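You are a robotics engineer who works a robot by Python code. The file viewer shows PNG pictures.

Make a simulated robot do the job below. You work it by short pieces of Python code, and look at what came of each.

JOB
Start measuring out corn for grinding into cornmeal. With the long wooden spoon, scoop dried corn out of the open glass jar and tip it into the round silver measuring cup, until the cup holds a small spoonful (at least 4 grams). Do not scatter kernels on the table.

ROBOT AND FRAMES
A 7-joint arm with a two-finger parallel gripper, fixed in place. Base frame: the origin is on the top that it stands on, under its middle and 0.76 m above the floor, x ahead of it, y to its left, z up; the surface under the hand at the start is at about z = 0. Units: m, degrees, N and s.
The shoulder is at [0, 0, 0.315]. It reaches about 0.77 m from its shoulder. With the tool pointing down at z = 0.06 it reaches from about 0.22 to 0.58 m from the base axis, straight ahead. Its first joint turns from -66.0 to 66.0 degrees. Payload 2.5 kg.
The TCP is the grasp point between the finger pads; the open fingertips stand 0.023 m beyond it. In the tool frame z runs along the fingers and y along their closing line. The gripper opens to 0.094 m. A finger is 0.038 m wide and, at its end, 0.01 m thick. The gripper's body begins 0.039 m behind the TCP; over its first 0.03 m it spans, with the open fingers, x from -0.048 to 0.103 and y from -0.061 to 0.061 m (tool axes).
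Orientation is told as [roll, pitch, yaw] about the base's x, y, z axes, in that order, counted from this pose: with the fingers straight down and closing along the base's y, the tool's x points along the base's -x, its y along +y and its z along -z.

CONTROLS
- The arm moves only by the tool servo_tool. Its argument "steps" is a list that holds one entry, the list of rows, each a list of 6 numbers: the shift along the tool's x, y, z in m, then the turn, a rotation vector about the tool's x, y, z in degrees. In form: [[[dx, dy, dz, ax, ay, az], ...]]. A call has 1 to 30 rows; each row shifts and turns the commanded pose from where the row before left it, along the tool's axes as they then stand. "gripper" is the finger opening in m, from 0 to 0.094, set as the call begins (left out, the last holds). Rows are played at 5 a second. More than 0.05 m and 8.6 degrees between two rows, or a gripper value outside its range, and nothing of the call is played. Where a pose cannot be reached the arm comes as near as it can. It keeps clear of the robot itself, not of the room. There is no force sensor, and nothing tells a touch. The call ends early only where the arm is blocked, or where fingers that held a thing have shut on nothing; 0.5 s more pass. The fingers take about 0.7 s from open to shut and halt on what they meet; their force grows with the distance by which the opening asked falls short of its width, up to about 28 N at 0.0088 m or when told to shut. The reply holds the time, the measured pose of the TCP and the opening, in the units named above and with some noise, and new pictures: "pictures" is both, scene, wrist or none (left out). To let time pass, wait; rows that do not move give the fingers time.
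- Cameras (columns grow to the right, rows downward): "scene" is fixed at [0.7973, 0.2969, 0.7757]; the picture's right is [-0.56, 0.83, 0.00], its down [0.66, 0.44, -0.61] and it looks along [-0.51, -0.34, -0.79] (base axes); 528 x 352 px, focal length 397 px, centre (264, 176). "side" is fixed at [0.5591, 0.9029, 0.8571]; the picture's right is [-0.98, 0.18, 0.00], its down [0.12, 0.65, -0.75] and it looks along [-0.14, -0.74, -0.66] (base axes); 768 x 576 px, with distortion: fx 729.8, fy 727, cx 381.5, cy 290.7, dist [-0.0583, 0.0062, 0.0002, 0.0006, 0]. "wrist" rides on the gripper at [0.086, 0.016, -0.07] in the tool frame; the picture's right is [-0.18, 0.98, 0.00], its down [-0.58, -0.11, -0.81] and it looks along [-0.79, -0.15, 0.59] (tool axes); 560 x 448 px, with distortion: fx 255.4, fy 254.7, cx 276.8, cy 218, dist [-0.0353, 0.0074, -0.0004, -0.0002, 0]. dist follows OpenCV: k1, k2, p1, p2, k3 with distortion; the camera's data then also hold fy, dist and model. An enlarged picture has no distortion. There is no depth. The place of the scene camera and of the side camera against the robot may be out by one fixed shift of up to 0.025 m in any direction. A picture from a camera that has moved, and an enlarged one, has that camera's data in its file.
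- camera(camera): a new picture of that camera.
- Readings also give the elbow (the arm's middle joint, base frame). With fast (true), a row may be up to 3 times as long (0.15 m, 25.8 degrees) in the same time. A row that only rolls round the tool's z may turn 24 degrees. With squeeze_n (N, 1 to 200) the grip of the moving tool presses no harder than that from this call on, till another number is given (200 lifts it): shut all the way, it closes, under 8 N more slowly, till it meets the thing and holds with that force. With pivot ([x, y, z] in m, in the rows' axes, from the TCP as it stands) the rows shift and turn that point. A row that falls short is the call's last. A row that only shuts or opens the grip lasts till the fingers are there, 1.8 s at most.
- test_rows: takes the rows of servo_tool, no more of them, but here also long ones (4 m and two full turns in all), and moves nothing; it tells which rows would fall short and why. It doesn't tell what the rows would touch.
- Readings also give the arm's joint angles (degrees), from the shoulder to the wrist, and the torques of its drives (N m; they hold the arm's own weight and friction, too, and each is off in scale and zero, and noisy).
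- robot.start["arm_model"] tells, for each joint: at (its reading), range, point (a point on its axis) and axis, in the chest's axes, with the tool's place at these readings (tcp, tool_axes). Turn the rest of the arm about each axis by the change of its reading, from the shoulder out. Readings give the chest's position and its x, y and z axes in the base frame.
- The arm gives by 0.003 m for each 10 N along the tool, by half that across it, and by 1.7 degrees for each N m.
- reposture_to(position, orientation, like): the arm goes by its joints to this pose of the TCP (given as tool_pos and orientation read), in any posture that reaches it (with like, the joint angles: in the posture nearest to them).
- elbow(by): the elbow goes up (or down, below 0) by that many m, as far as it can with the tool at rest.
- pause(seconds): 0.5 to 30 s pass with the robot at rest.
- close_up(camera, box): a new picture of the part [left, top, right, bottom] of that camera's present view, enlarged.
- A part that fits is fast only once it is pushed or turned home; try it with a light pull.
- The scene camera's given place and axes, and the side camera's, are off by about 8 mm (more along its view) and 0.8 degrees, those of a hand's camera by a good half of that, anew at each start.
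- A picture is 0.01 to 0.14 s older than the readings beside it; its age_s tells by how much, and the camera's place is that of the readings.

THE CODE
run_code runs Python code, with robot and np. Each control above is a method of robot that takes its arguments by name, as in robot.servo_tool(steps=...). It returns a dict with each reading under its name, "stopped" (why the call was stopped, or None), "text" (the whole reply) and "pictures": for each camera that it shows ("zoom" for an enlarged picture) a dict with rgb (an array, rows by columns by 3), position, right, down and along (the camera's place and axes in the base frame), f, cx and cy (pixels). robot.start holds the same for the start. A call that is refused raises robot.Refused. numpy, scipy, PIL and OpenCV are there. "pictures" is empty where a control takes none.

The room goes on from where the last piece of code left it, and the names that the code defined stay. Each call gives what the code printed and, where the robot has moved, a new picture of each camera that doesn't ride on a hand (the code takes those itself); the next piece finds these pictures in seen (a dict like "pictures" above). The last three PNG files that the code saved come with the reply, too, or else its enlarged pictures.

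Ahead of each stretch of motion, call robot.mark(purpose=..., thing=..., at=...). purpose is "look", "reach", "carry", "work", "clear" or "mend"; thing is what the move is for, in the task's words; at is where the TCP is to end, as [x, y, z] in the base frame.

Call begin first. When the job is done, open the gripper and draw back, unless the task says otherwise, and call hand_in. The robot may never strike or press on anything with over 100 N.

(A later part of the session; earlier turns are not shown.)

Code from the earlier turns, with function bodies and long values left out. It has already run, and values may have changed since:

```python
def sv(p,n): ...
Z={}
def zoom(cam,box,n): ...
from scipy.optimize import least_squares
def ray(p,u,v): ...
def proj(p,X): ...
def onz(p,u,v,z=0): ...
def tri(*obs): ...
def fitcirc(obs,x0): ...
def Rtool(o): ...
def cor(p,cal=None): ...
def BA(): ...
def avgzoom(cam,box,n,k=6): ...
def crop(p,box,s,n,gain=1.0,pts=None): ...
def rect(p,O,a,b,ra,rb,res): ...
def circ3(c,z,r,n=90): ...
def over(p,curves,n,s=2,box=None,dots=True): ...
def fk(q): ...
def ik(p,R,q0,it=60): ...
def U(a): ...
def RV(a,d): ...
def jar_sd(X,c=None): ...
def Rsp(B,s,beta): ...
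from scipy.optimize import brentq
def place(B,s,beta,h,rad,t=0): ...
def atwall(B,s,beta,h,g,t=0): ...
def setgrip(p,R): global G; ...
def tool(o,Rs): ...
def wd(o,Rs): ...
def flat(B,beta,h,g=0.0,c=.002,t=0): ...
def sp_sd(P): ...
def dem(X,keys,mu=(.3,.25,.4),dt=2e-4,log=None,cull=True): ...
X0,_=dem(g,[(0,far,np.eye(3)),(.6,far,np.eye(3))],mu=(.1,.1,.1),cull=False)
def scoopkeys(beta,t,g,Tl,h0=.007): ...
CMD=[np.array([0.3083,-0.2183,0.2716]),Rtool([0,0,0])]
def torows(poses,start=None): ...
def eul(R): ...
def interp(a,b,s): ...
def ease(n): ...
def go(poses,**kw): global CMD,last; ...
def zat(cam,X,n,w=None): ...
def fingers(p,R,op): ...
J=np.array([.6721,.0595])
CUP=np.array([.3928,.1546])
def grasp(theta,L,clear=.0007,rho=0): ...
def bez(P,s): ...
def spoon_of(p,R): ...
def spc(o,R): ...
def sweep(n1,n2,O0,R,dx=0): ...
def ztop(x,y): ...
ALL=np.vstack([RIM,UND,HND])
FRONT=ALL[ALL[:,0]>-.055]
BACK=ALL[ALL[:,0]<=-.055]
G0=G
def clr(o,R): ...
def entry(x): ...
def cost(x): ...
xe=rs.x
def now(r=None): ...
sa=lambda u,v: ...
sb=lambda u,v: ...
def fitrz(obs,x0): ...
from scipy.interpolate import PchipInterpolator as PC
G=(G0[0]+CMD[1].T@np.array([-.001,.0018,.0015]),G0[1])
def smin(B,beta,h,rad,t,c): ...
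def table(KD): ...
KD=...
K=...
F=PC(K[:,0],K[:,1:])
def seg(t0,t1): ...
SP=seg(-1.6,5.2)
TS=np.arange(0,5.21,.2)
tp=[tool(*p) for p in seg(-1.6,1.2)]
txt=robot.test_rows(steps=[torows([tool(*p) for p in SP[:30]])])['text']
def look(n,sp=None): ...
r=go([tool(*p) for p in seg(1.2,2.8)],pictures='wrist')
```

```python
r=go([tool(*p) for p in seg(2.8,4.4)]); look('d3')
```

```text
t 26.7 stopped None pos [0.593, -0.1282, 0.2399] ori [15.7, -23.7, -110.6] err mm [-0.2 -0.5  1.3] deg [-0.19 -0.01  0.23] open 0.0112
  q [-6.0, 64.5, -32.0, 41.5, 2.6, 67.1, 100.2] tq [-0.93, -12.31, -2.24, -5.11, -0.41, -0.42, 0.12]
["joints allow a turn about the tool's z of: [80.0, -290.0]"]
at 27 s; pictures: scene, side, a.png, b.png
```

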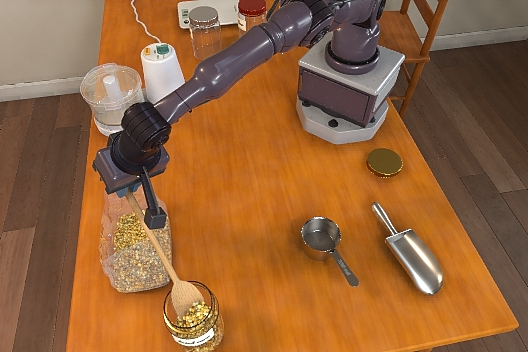

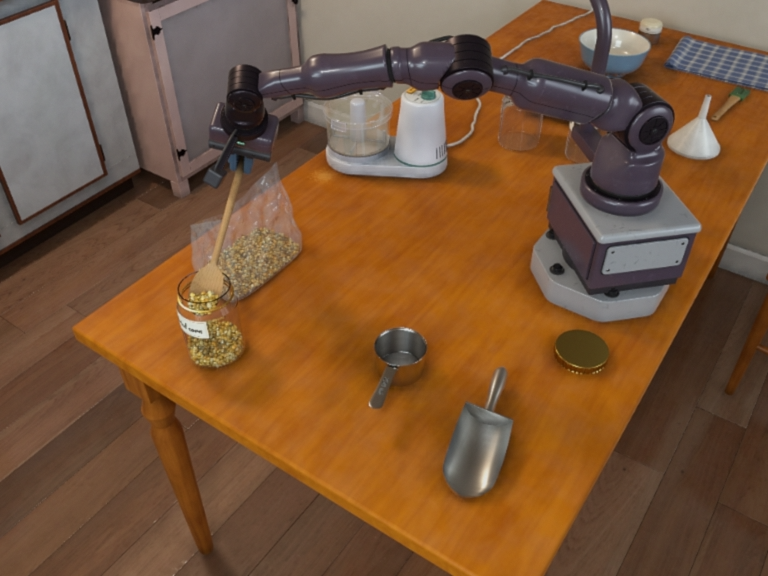

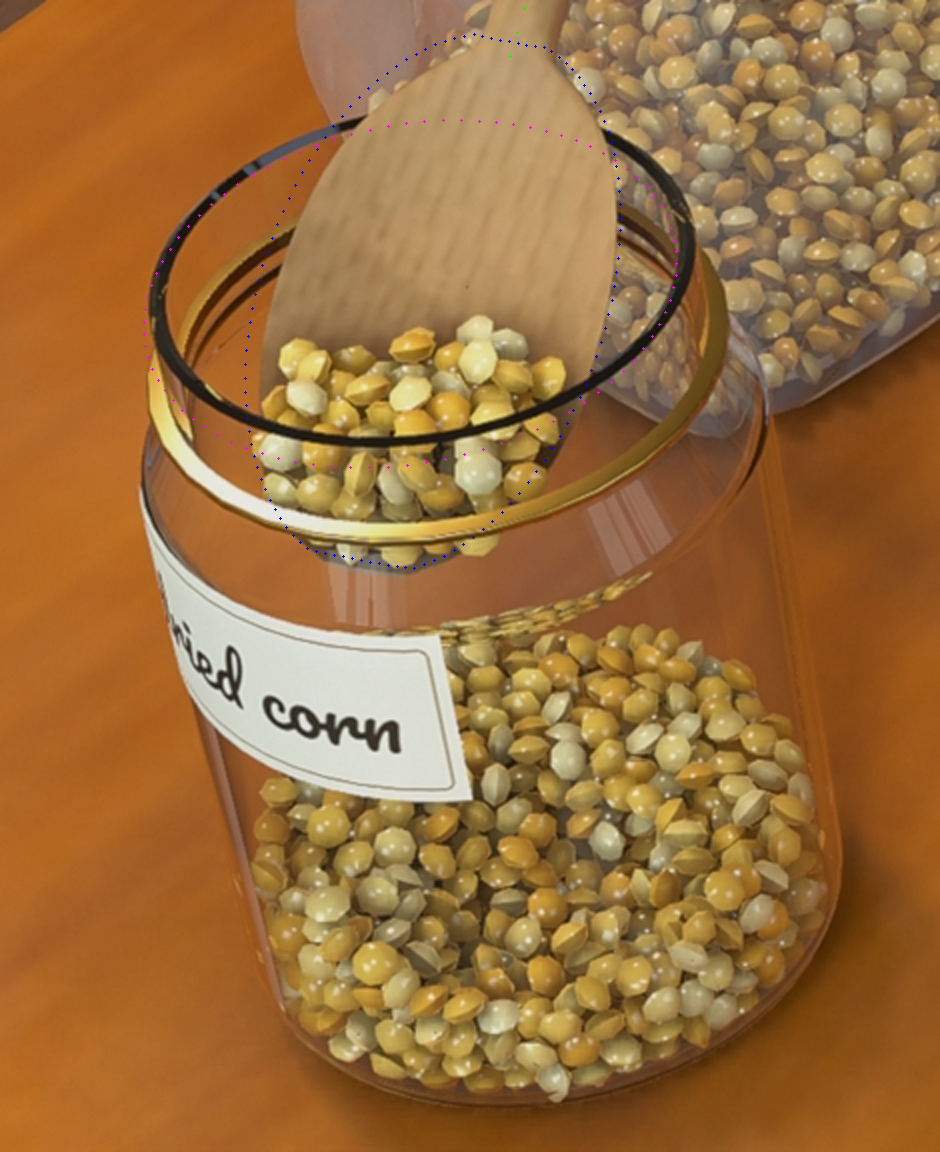

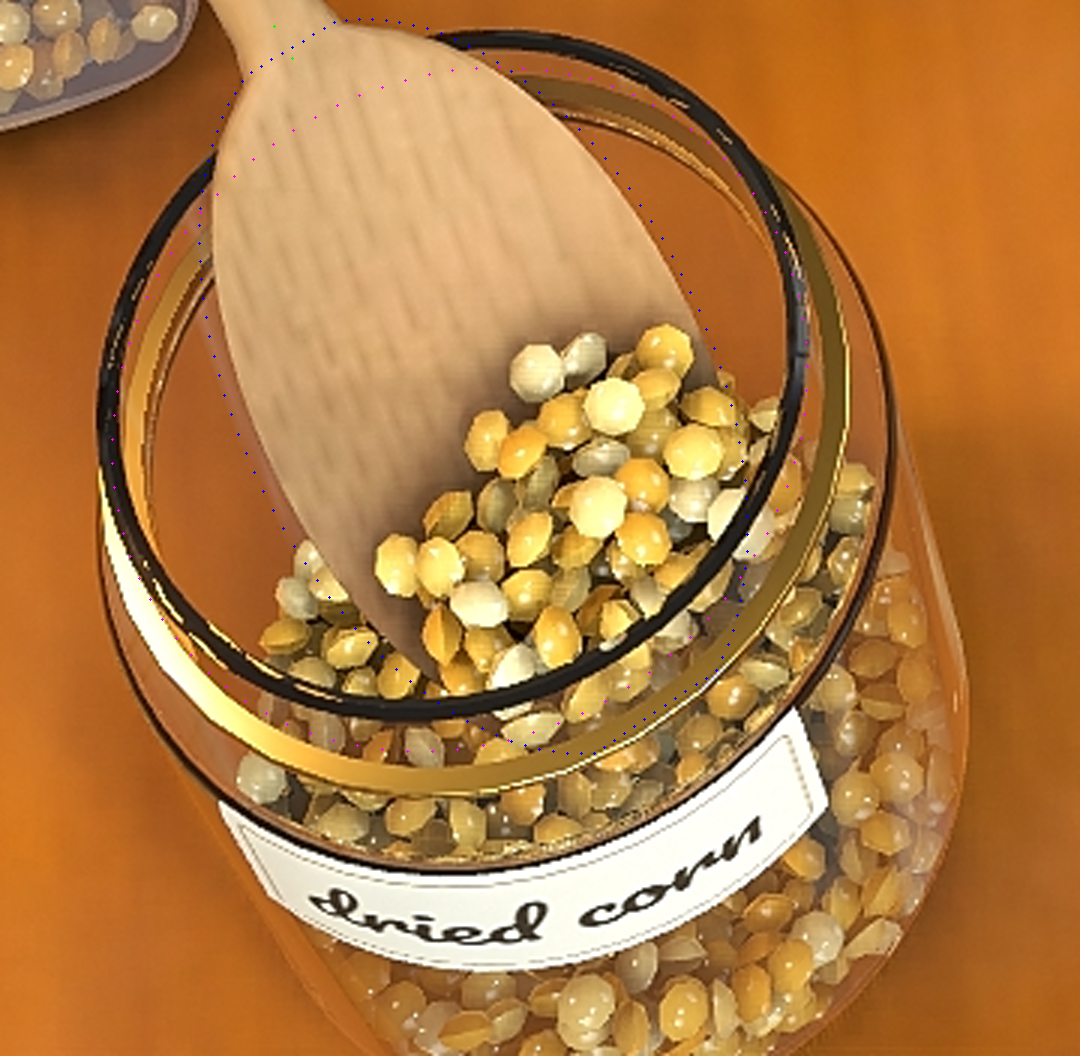

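```python
sa=lambda u,v:(u/2+150-.25,v/2-.25); sb=lambda u,v:(u/3+90-.33,v/3-.33)
qs,qc=cor(Z['d3_side']),cor(Z['d3_scene'])
def fit3(obs):
    def res(x):
        n=np.array([x[3],x[4],1]); out=[]
        for p,pts in obs:
            for u,v in pts:
                o,d=ray(p,u,v); X=o+d*((x[:3]-o)@n)/(d@n); out.append(np.linalg.norm(X-x[:3])-.0381)
        return out
    f=least_squares(res,[*J,.133,0,0],x_scale=.01); return (f.x[:3]-[*J,.1329])*1e3,np.degrees(f.x[3:]),np.abs(f.fun).max()
print(fit3([(qs,[sa(*p) for p in[(157,310),(686,245),(370,441),(250,420),(520,415),(640,345),(200,210),(340,127),(640,160),(190,380)]]),(qc,[sb(*p) for p in[(108,420),(798,310),(500,39),(410,712),(220,640),(650,630),(680,103),(175,210),(760,490),(140,540)]])]))
print('label',tri((qs,*sa(439,635)),(qc,*sb(797,706))),tri((qs,*sa(472,800)),(qc,*sb(828,806))))
q2s,q2c=cor(Z['d2_side']),cor(Z['d2_scene'])
print('label before',tri((q2s,*sa(428,657)),(q2c,*sb(803,741))),tri((q2s,*sa(463,818)),(q2c,*sb(832,833))))
print(spoon_of(*CMD)[0],spoon_of(*now())[0])
look('d3b'); crop(Z['d3b_side'],[230,120,480,330],4,'a.png'); crop(Z['d3b_scene'],[190,90,380,290],5,'b.png')
print(np.abs(Z['d3b_side']['rgb'].astype(int)-Z['d3_side']['rgb']).mean())
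Z['w8']=dict(robot.camera(camera='wrist')['pictures']['wrist'],cam='wrist'); crop(Z['w8'],[130,0,410,280],3,'c.png')
```

```text
(array([-2.0903, -2.392 ,  1.3422]), array([-0.8974, -1.7857]), np.float64(0.000996510721739098))
label (array([0.6725, 0.1037, 0.1053]), [0.0002842941987215691, 0.0002842941987216682]) (array([0.6732, 0.1045, 0.0725]), [9.89670182119474e-05, 9.896701821203482e-05])
label before (array([0.6746, 0.106 , 0.1034]), [8.241291856382802e-05, 8.241291856364302e-05]) (array([0.6749, 0.1063, 0.0707]), [2.128652426302006e-05, 2.1286524263112112e-05])
[0.6828 0.0927 0.1115] [0.6818 0.0925 0.1123]
0.8760873300057871
at 27 s; pictures: a.png, b.png, c.png
```

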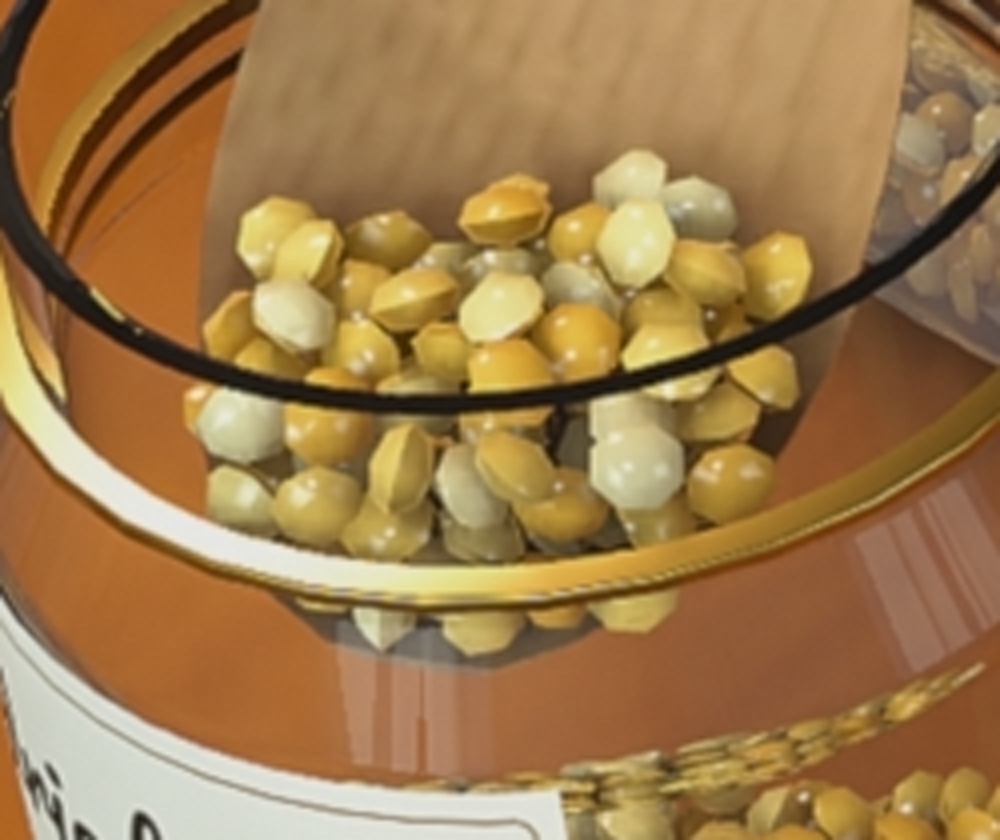

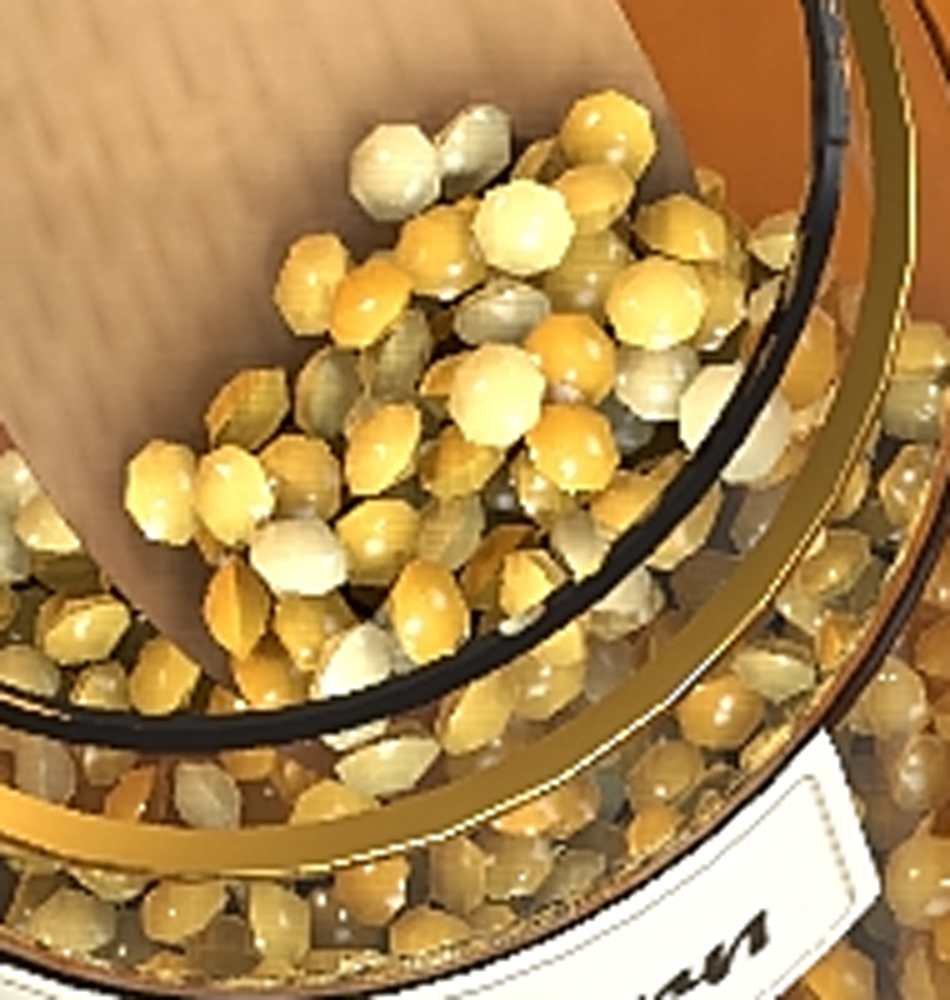

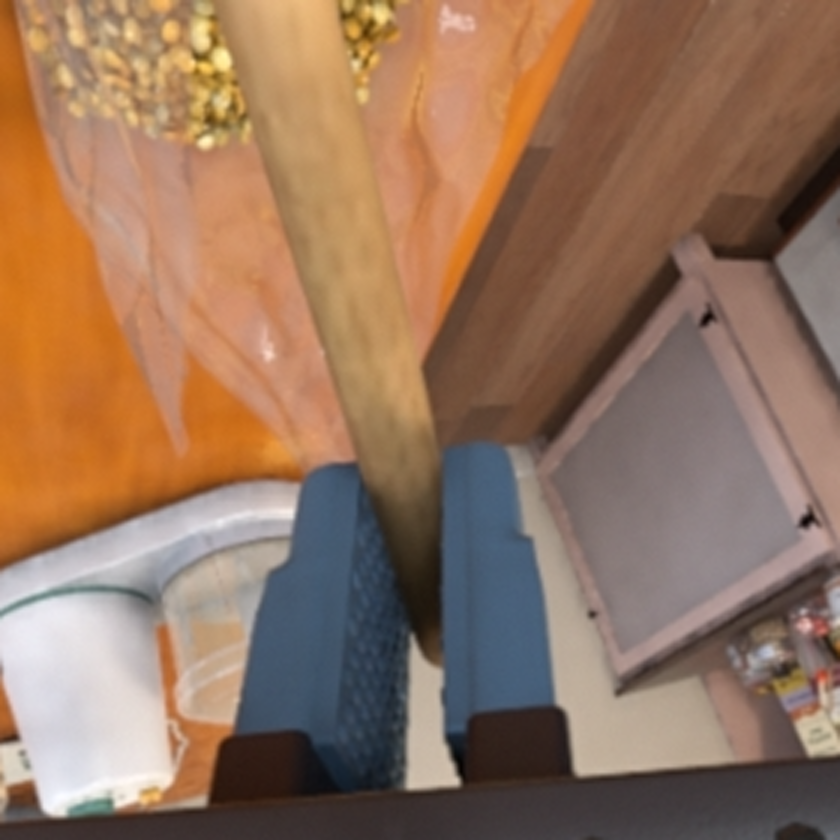

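```python
cur=place(*F(4.4)); 
s1=smin(87.5,17,.1097,.0335,-.003,.0028); P1=place(87.5,s1,17,.1097,.0335,-.003); print(F(4.4),s1,P1[0]-cur[0])
robot.mark(purpose='work',thing='ease the spoonful of dried corn past the neck of the jar',at=[float(v) for v in tool(*P1)[0]])
r=go([tool(*interp(cur,P1,s)) for s in (.33,.67,1)]); look('d4')
```

```text
[87.5    26.7023 17.      0.111   0.0358 -0.004 ] 28.948587993697142 [-0.0011 -0.0022 -0.0012]
t 28.2 stopped None pos [0.5915, -0.1238, 0.2471] ori [16.7, -25.3, -111.1] err mm [-0.9  1.   1. ] deg [ 0.23 -0.38  0.15] open 0.0112
  q [-7.7, 63.5, -33.2, 43.3, 1.4, 66.4, 101.2] tq [-0.1, -12.24, -2.22, -5.17, -0.62, -0.4, -0.06]
["joints allow a turn about the tool's z of: [80.0, -290.0]"]
at 29 s; pictures: scene, side, a.png, b.png
```

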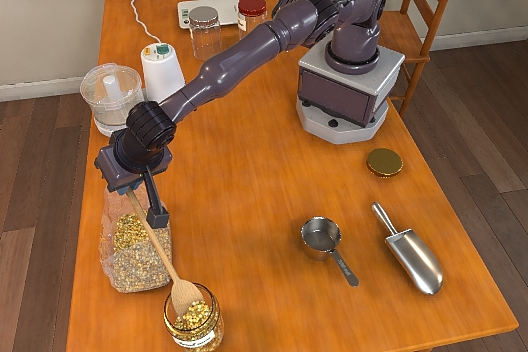

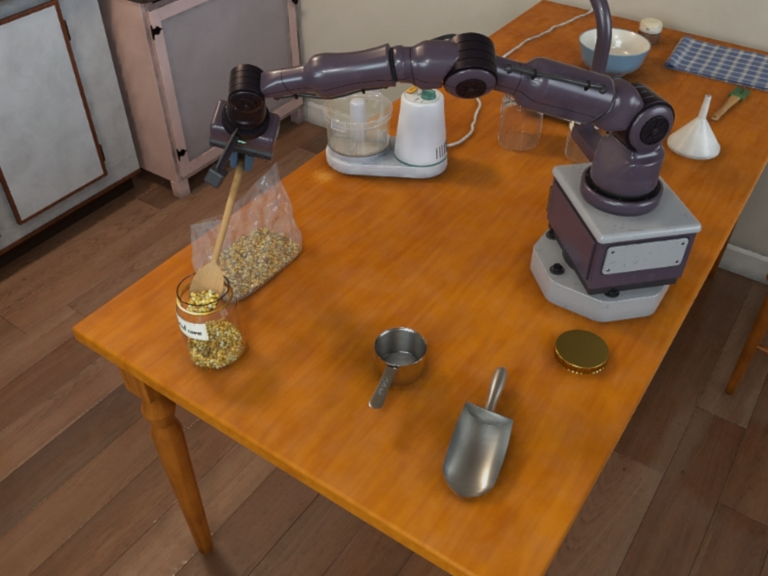

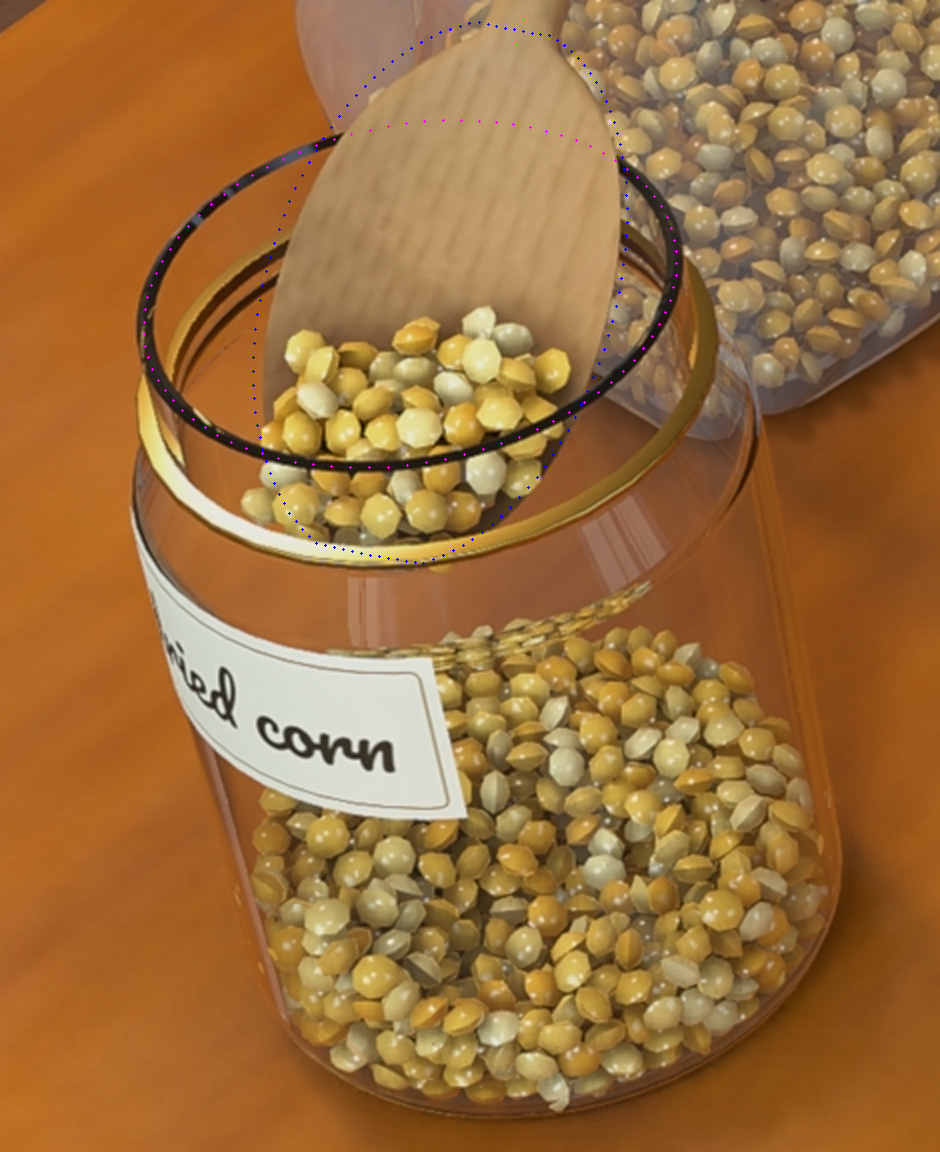

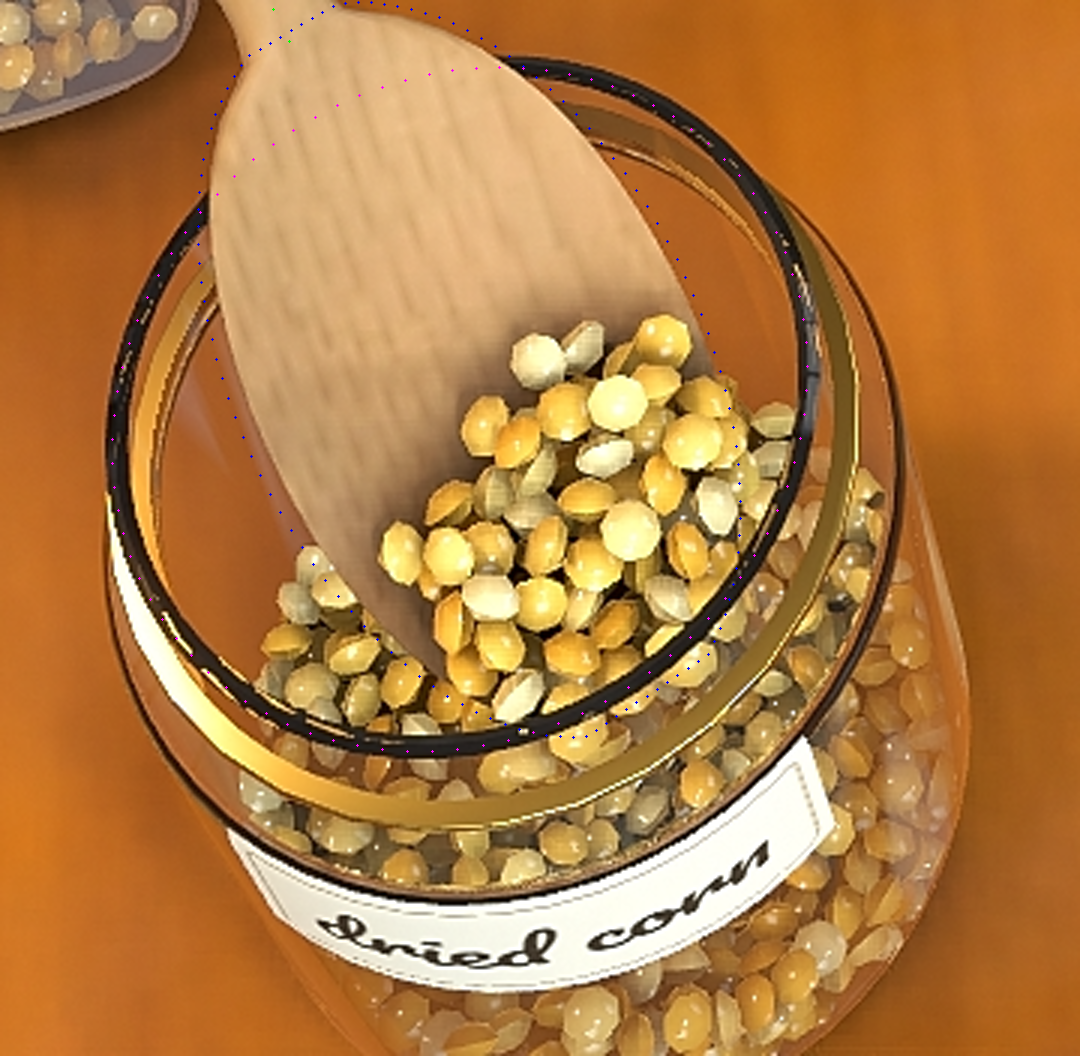

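```python
ks=[(87.3,17,.1125,.0334,-.003,.003),(87,17,.116,.0333,-.003,.003),(86.7,17,.1195,.033,-.003,.003),(86.4,17,.123,.032,-.003,.003),(86.1,17,.1265,.0305,-.003,.003),(86,17,.130,.029,-.003,.0035)]
PS=[]
for B,be,h,rad,t,c in ks:
    s=smin(B,be,h,rad,t,c); PS.append(place(B,s,be,h,rad,t)); print(round(s,1),round(clr(*PS[-1])*1e3,1),tool(*PS[-1])[0],round(wd(*PS[-1]),3))
robot.mark(purpose='work',thing='lift the spoonful of dried corn out of the jar',at=[float(v) for v in tool(*PS[-1])[0]])
if min(clr(*p) for p in PS)>.002:
    r=go([tool(*p) for p in PS],pictures='wrist'); look('d5'); Z['w9']=dict(r['pictures']['wrist'],cam='wrist'); crop(Z['w9'],[0,0,560,448],2,'c.png')
```

```text
26.7 3.0 [ 0.5915 -0.1298  0.24  ] 0.579
23.3 3.0 [ 0.5901 -0.1367  0.2298] 0.579
19.9 3.0 [ 0.5887 -0.1428  0.2195] 0.579
17.3 3.0 [ 0.5873 -0.1477  0.2119] 0.578
14.8 3.0 [ 0.5859 -0.1523  0.2047] 0.578
12.5 3.5 [ 0.5852 -0.1567  0.198 ] 0.579
t 30.3 stopped None pos [0.5834, -0.1557, 0.1982] ori [11.2, -9.7, -111.0] err mm [-1.8  1.   0.2] deg [ 0.21 -0.16  0.  ] open 0.0112
  q [3.2, 64.8, -23.7, 44.0, 11.3, 63.6, 93.9] tq [0.01, -12.83, -1.87, -5.63, -0.33, -0.32, -0.06]
["joints allow a turn about the tool's z of: [90.0, -280.0]"]
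at 31 s; pictures: scene, side, a.png, b.png, c.png
```

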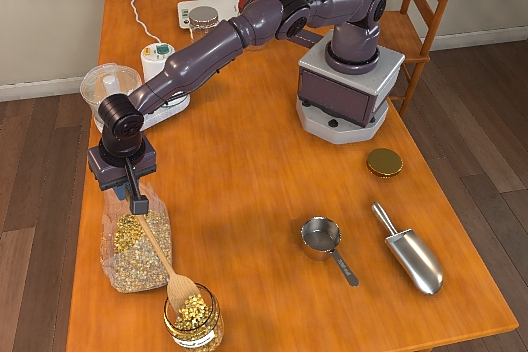

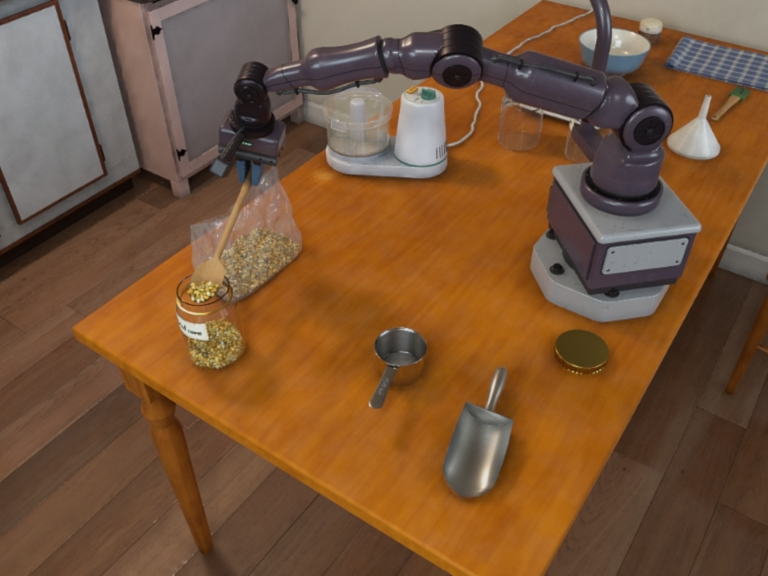

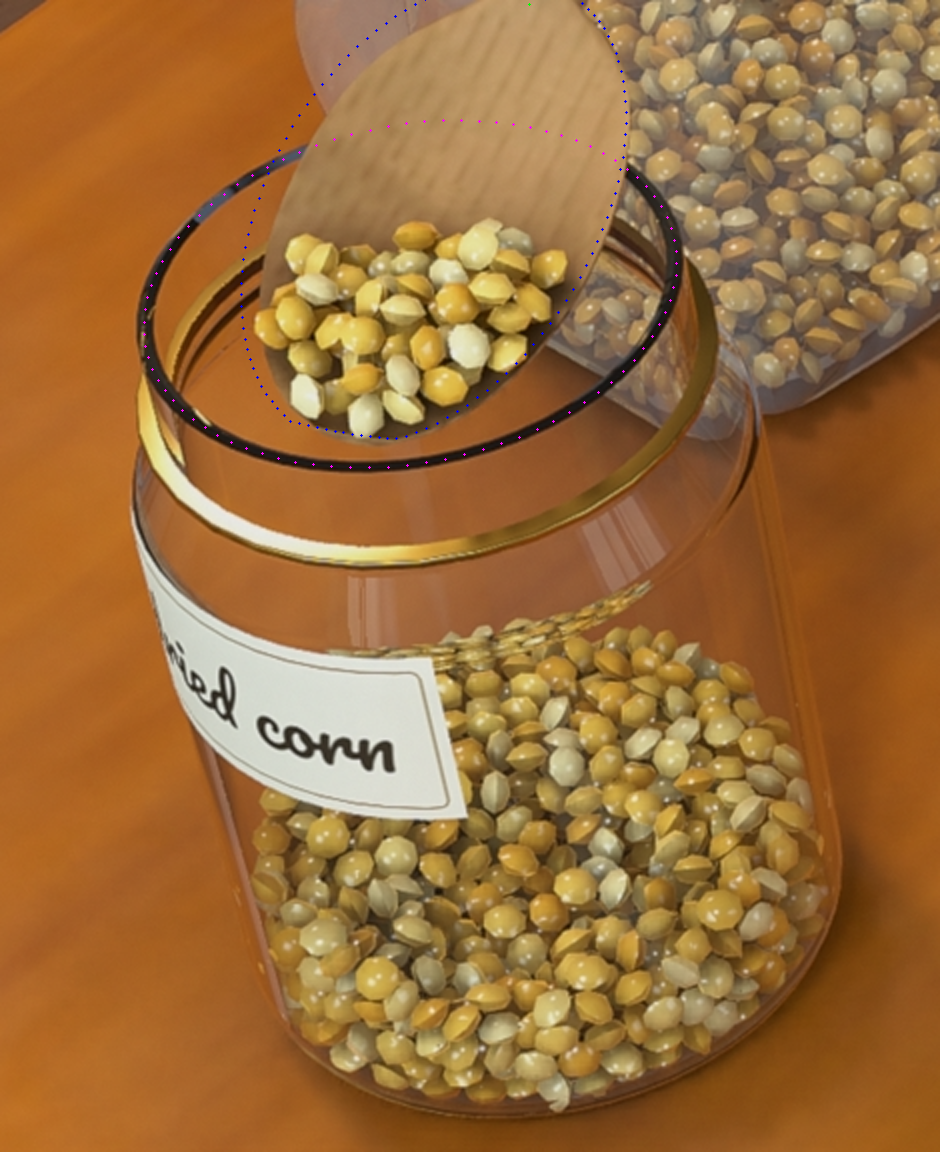

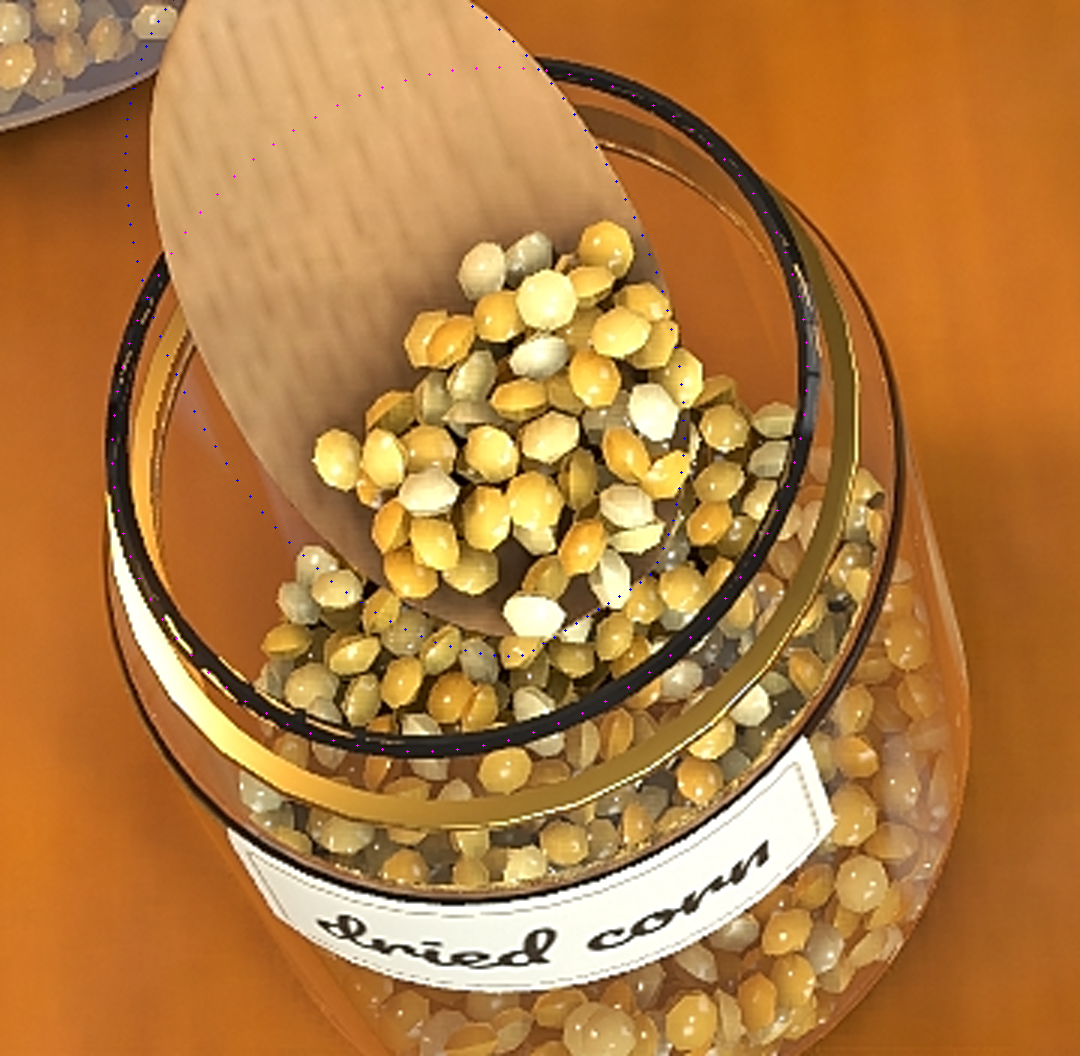

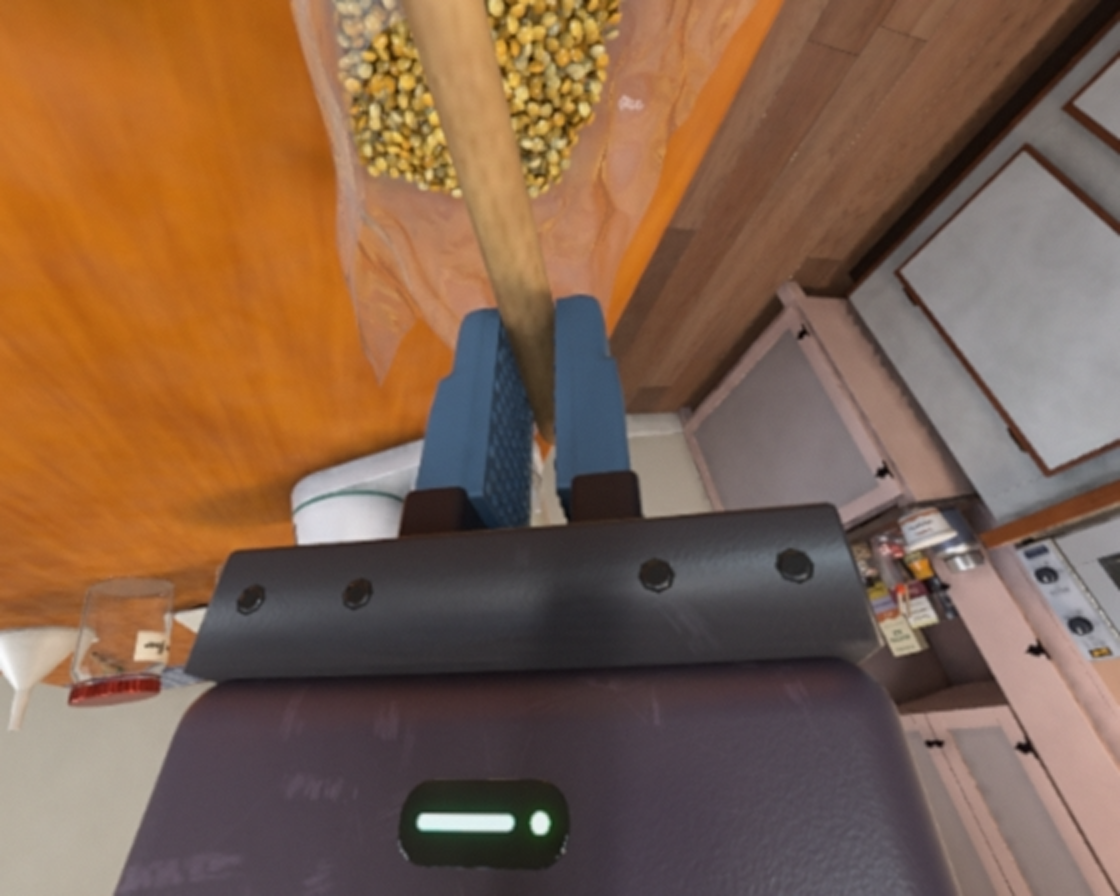

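```python
def mj(u): u=np.clip(u,0,1); return u**3*(10-15*u+6*u*u)
def sm(u): u=np.clip(u,0,1); return u*u*(3-2*u)
def cup_sd(X):
    r_=np.hypot(*(X[:,:2]-CUP).T); p=np.c_[r_,X[:,2]]; a=np.array([.038,0]); b=np.array([.0397,.0526])
    t=np.clip((p-a)@(b-a)/((b-a)@(b-a)),0,1); return np.linalg.norm(p-a-t[:,None]*(b-a),axis=1).min()
AC=75
def carry(a):
    L=(np.r_[J+U(69)[:2]*.02,.19],Rsp(69,-4,0)); C=(np.r_[CUP+U(AC)[:2]*.017,.072],Rsp(AC,1,0)); out=[]
    for i in range(1,29):
        t=i*.2; k1=sm(t/1.8); k2=sm((t-1.2)/4.0); k3=sm((t-2.8)/2.8); k4=sm((t-4.4)/1.2)
        o,R=interp(a,L,k1); o=o.copy(); o[:2]+=(C[0]-L[0])[:2]*k2; o[2]+=(C[0]-L[0])[2]*k3
        R=RV([0,0,1],(AC-69)*k2)@R@RV([0,1,0],5*k4); out.append((o,R))
    return out
CS=carry(PS[-1])
for o,R in CS: print(o,tool(o,R)[0],round(clr(o,R)*1e3),round(cup_sd(ALL@R.T+o)*1e3),round(wd(o,R),3))
def dump(a,n=14):
    out=[]
    for s in ease(n):
        out.append((np.r_[CUP+U(AC)[:2]*(.017-.012*s),.072-.044*s],Rsp(AC,1+51*s,0)))
    return out
DS=dump(CS[-1]); print([round(cup_sd(ALL@R.T+o)*1e3,1) for o,R in DS])
print(robot.test_rows(steps=[torows([tool(*p) for p in CS[1::2]+DS])])['text'])
```

```text
[0.6821 0.0853 0.132 ] [ 0.585  -0.1576  0.1976] 5 245 0.579
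[0.6818 0.0847 0.1375] [ 0.5846 -0.1599  0.1965] 9 246 0.579
[0.6814 0.0837 0.1455] [ 0.584  -0.1629  0.1947] 13 249 0.58
[0.681  0.0825 0.155 ] [ 0.5833 -0.1661  0.1925] 20 252 0.581
[0.6805 0.0813 0.165 ] [ 0.5827 -0.1688  0.1902] 27 256 0.582
[0.68   0.0801 0.1744] [ 0.5822 -0.1709  0.1879] 34 259 0.583
[0.6776 0.0798 0.1824] [ 0.58   -0.1716  0.1859] 39 261 0.582
[0.6715 0.081  0.1879] [ 0.5745 -0.1706  0.1846] 43 258 0.577
[0.6621 0.0838 0.19  ] [ 0.566  -0.1681  0.1841] 45 251 0.568
[0.6499 0.0878 0.19  ] [ 0.555  -0.1645  0.1841] 45 240 0.557
[0.6352 0.0927 0.19  ] [ 0.5416 -0.1602  0.1841] 46 228 0.543
[0.6183 0.0982 0.19  ] [ 0.5264 -0.1552  0.1841] 50 214 0.527
[0.5998 0.1043 0.19  ] [ 0.5096 -0.1497  0.1841] 57 199 0.51
[0.58   0.1109 0.19  ] [ 0.4916 -0.1439  0.1841] 67 184 0.491
[0.5593 0.1177 0.1883] [ 0.4729 -0.1377  0.1823] 81 169 0.471
[0.5382 0.1246 0.1835] [ 0.4538 -0.1315  0.1775] 96 152 0.451
[0.5171 0.1315 0.1761] [ 0.4348 -0.1252  0.1701] 113 135 0.431
[0.4965 0.1383 0.1666] [ 0.4161 -0.119   0.1607] 130 117 0.411
[0.4767 0.1449 0.1556] [ 0.3981 -0.1131  0.1497] -306 99 0.392
[0.4581 0.151  0.1436] [ 0.3814 -0.1075  0.1376] -316 83 0.374
[0.4413 0.1565 0.131 ] [ 0.3661 -0.1024  0.1251] -326 67 0.359
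[0.4265 0.1614 0.1184] [ 0.3528 -0.098   0.1125] -335 54 0.346
[0.4143 0.1654 0.1064] [ 0.3418 -0.0943  0.1022] -343 42 0.336
[0.4051 0.1684 0.0954] [ 0.3334 -0.0916  0.0955] -349 32 0.328
[0.3992 0.1703 0.0859] [ 0.3282 -0.0897  0.0918] -353 24 0.323
[0.3972 0.171  0.0785] [ 0.3264 -0.0889  0.09  ] -355 18 0.321
[0.3972 0.171  0.0737] [ 0.3264 -0.0887  0.0896] -355 14 0.321
[0.3972 0.171  0.072 ] [ 0.3265 -0.0886  0.0896] -355 12 0.321
[np.float64(12.4), np.float64(12.6), np.float64(12.8), np.float64(12.6), np.float64(12.0), np.float64(11.6), np.float64(11.2), np.float64(10.9), np.float64(10.6), np.float64(10.2), np.float64(9.6), np.float64(9.3), np.float64(9.1), np.float64(9.1)]
every row is in reach
at 31 s; pictures: scene, side
```

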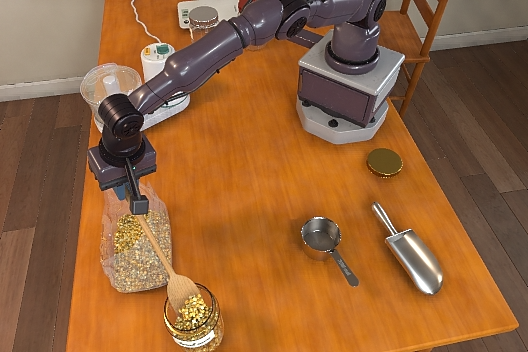

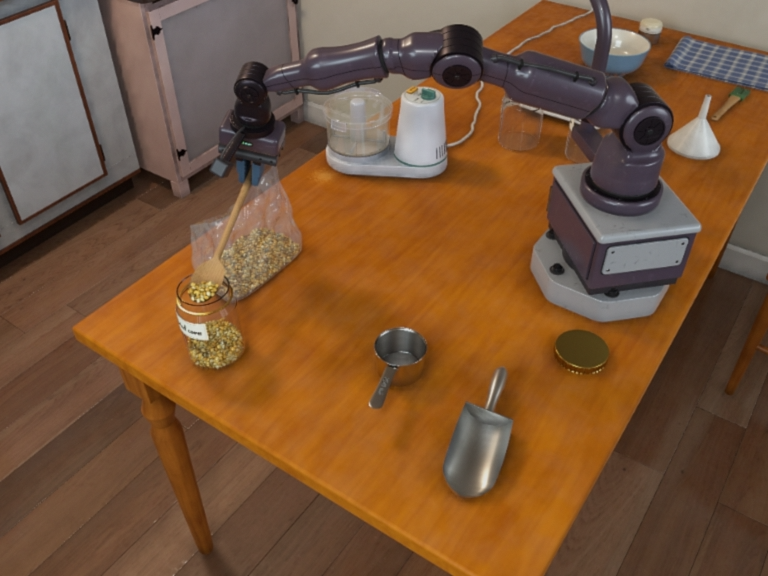

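```python
def carry(a):
    L=(np.r_[J+U(69)[:2]*.02,.200],Rsp(69,-3,0)); C=(np.r_[CUP+U(AC)[:2]*.017,.072],Rsp(AC,1,0)); out=[]
    for i in range(1,29):
        t=i*.2; k1=sm(t/1.8); k2=sm((t-1.2)/4.0); k3=sm((t-2.8)/2.8); k4=sm((t-4.4)/1.2)
        o,R=interp(a,L,k1); o=o.copy(); o[:2]+=(C[0]-L[0])[:2]*k2; o[2]+=(C[0]-L[0])[2]*k3
        R=RV([0,0,1],(AC-69)*k2)@R@RV([0,1,0],4*k4); out.append((o,R))
    return out
CS=carry(PS[-1]); tp=[tool(*p) for p in CS]
robot.mark(purpose='carry',thing='spoonful of dried corn to the round silver measuring cup',at=[float(v) for v in tp[-1][0]])
r=go(tp)
def lookc(n):
    cs=spc(*spoon_of(*CMD))+[circ3(CUP,.0526,.0397)]
    over(zat('side',np.r_[CUP,.05],n+'_side'),cs,'a.png',2,[150,40,620,500]); over(zat('scene',np.r_[CUP,.05],n+'_scene'),cs,'b.png',3.5,[110,10,410,330])
lookc('c1')
```

```text
t 36.8 stopped None pos [0.3268, -0.0874, 0.09] ori [7.4, 1.2, -104.9] err mm [0.3 1.2 0.4] deg [ 0.24  0.04 -0.16] open 0.0112
  q [10.3, 37.2, -6.2, 126.1, 27.7, 10.6, 63.0] tq [0.26, -7.47, 0.0, -3.54, -0.04, -0.37, 0.0]
["joints allow a turn about the tool's z of: [150.0, -330.0]"]
at 37 s; pictures: scene, side, a.png, b.png
```

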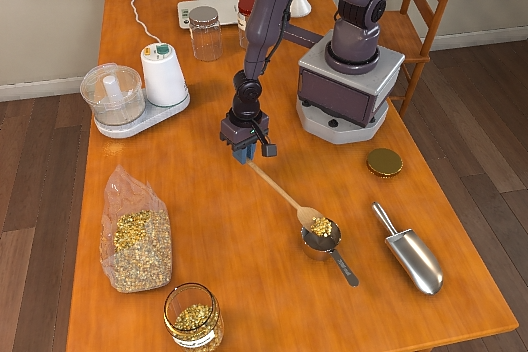

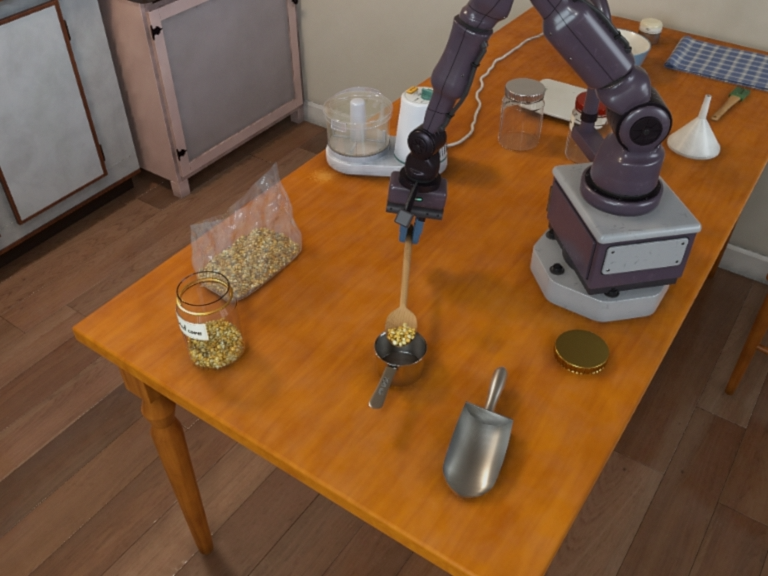

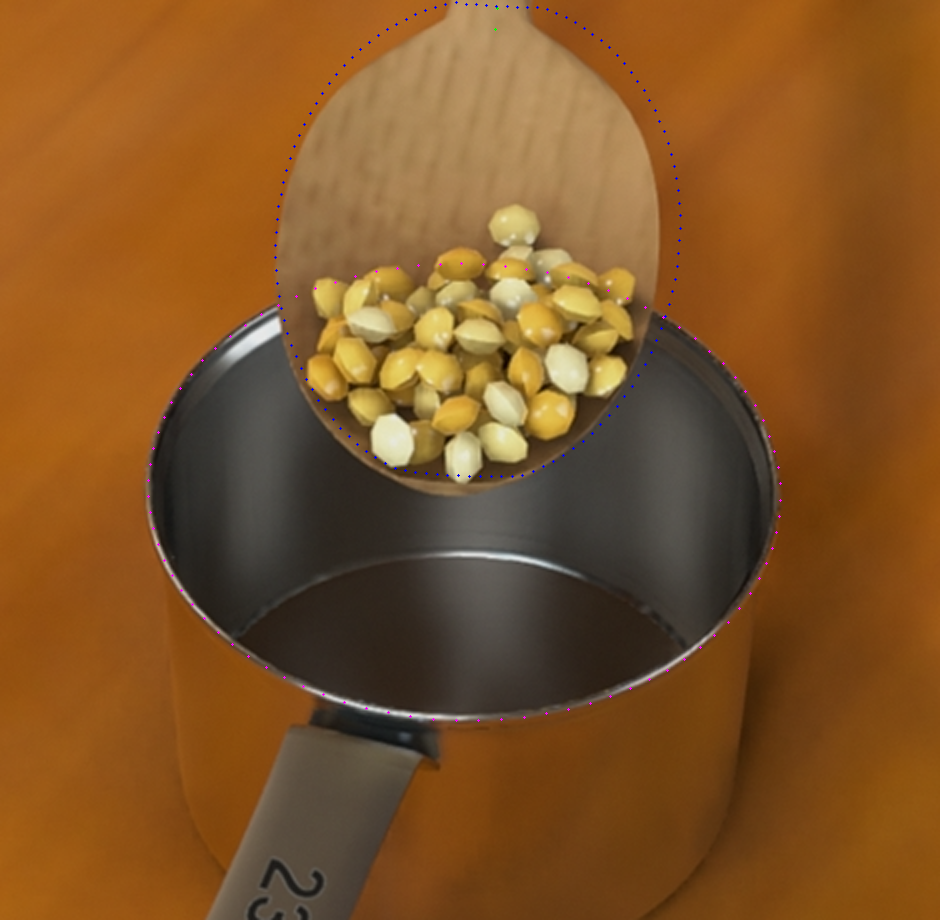

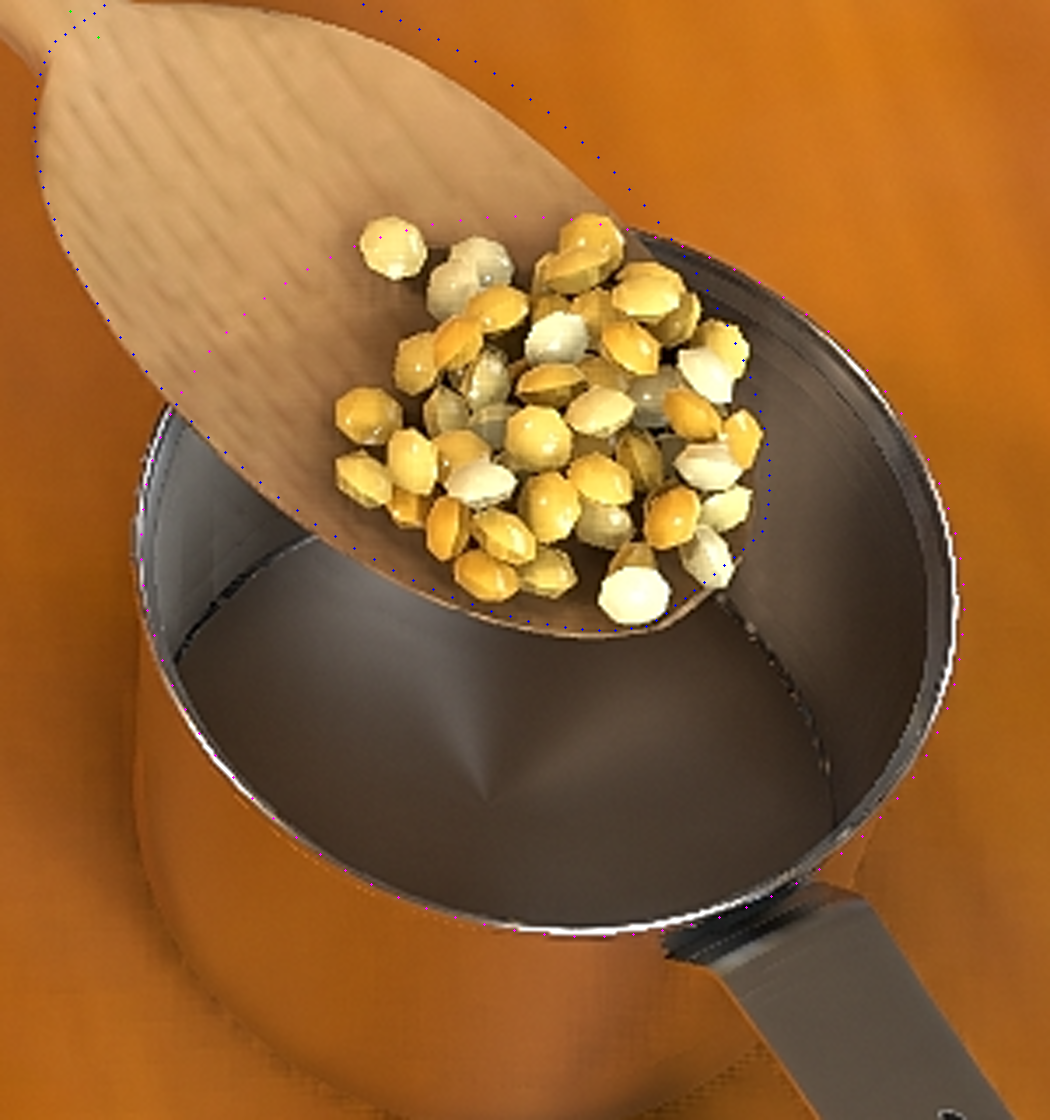

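```python
DS=dump(CS[-1],15); tp=[tool(*p) for p in DS]
robot.mark(purpose='work',thing='tip the dried corn into the round silver measuring cup',at=[float(v) for v in tp[-1][0]])
r=go(tp); lookc('c2')
```

```text
t 40.1 stopped None pos [0.351, 0.009, 0.2485] ori [7.0, -49.9, -104.4] err mm [-1.7 -0.3  0.3] deg [0.14 0.09 0.05] open 0.0111
  q [-60.5, 40.4, -50.9, 109.1, -19.3, 62.2, 125.6] tq [-0.17, -7.02, -3.2, -4.16, -0.72, 0.27, 0.09]
["joints allow a turn about the tool's z of: [50.0, -320.0]"]
at 40 s; pictures: scene, side, a.png, b.png
```

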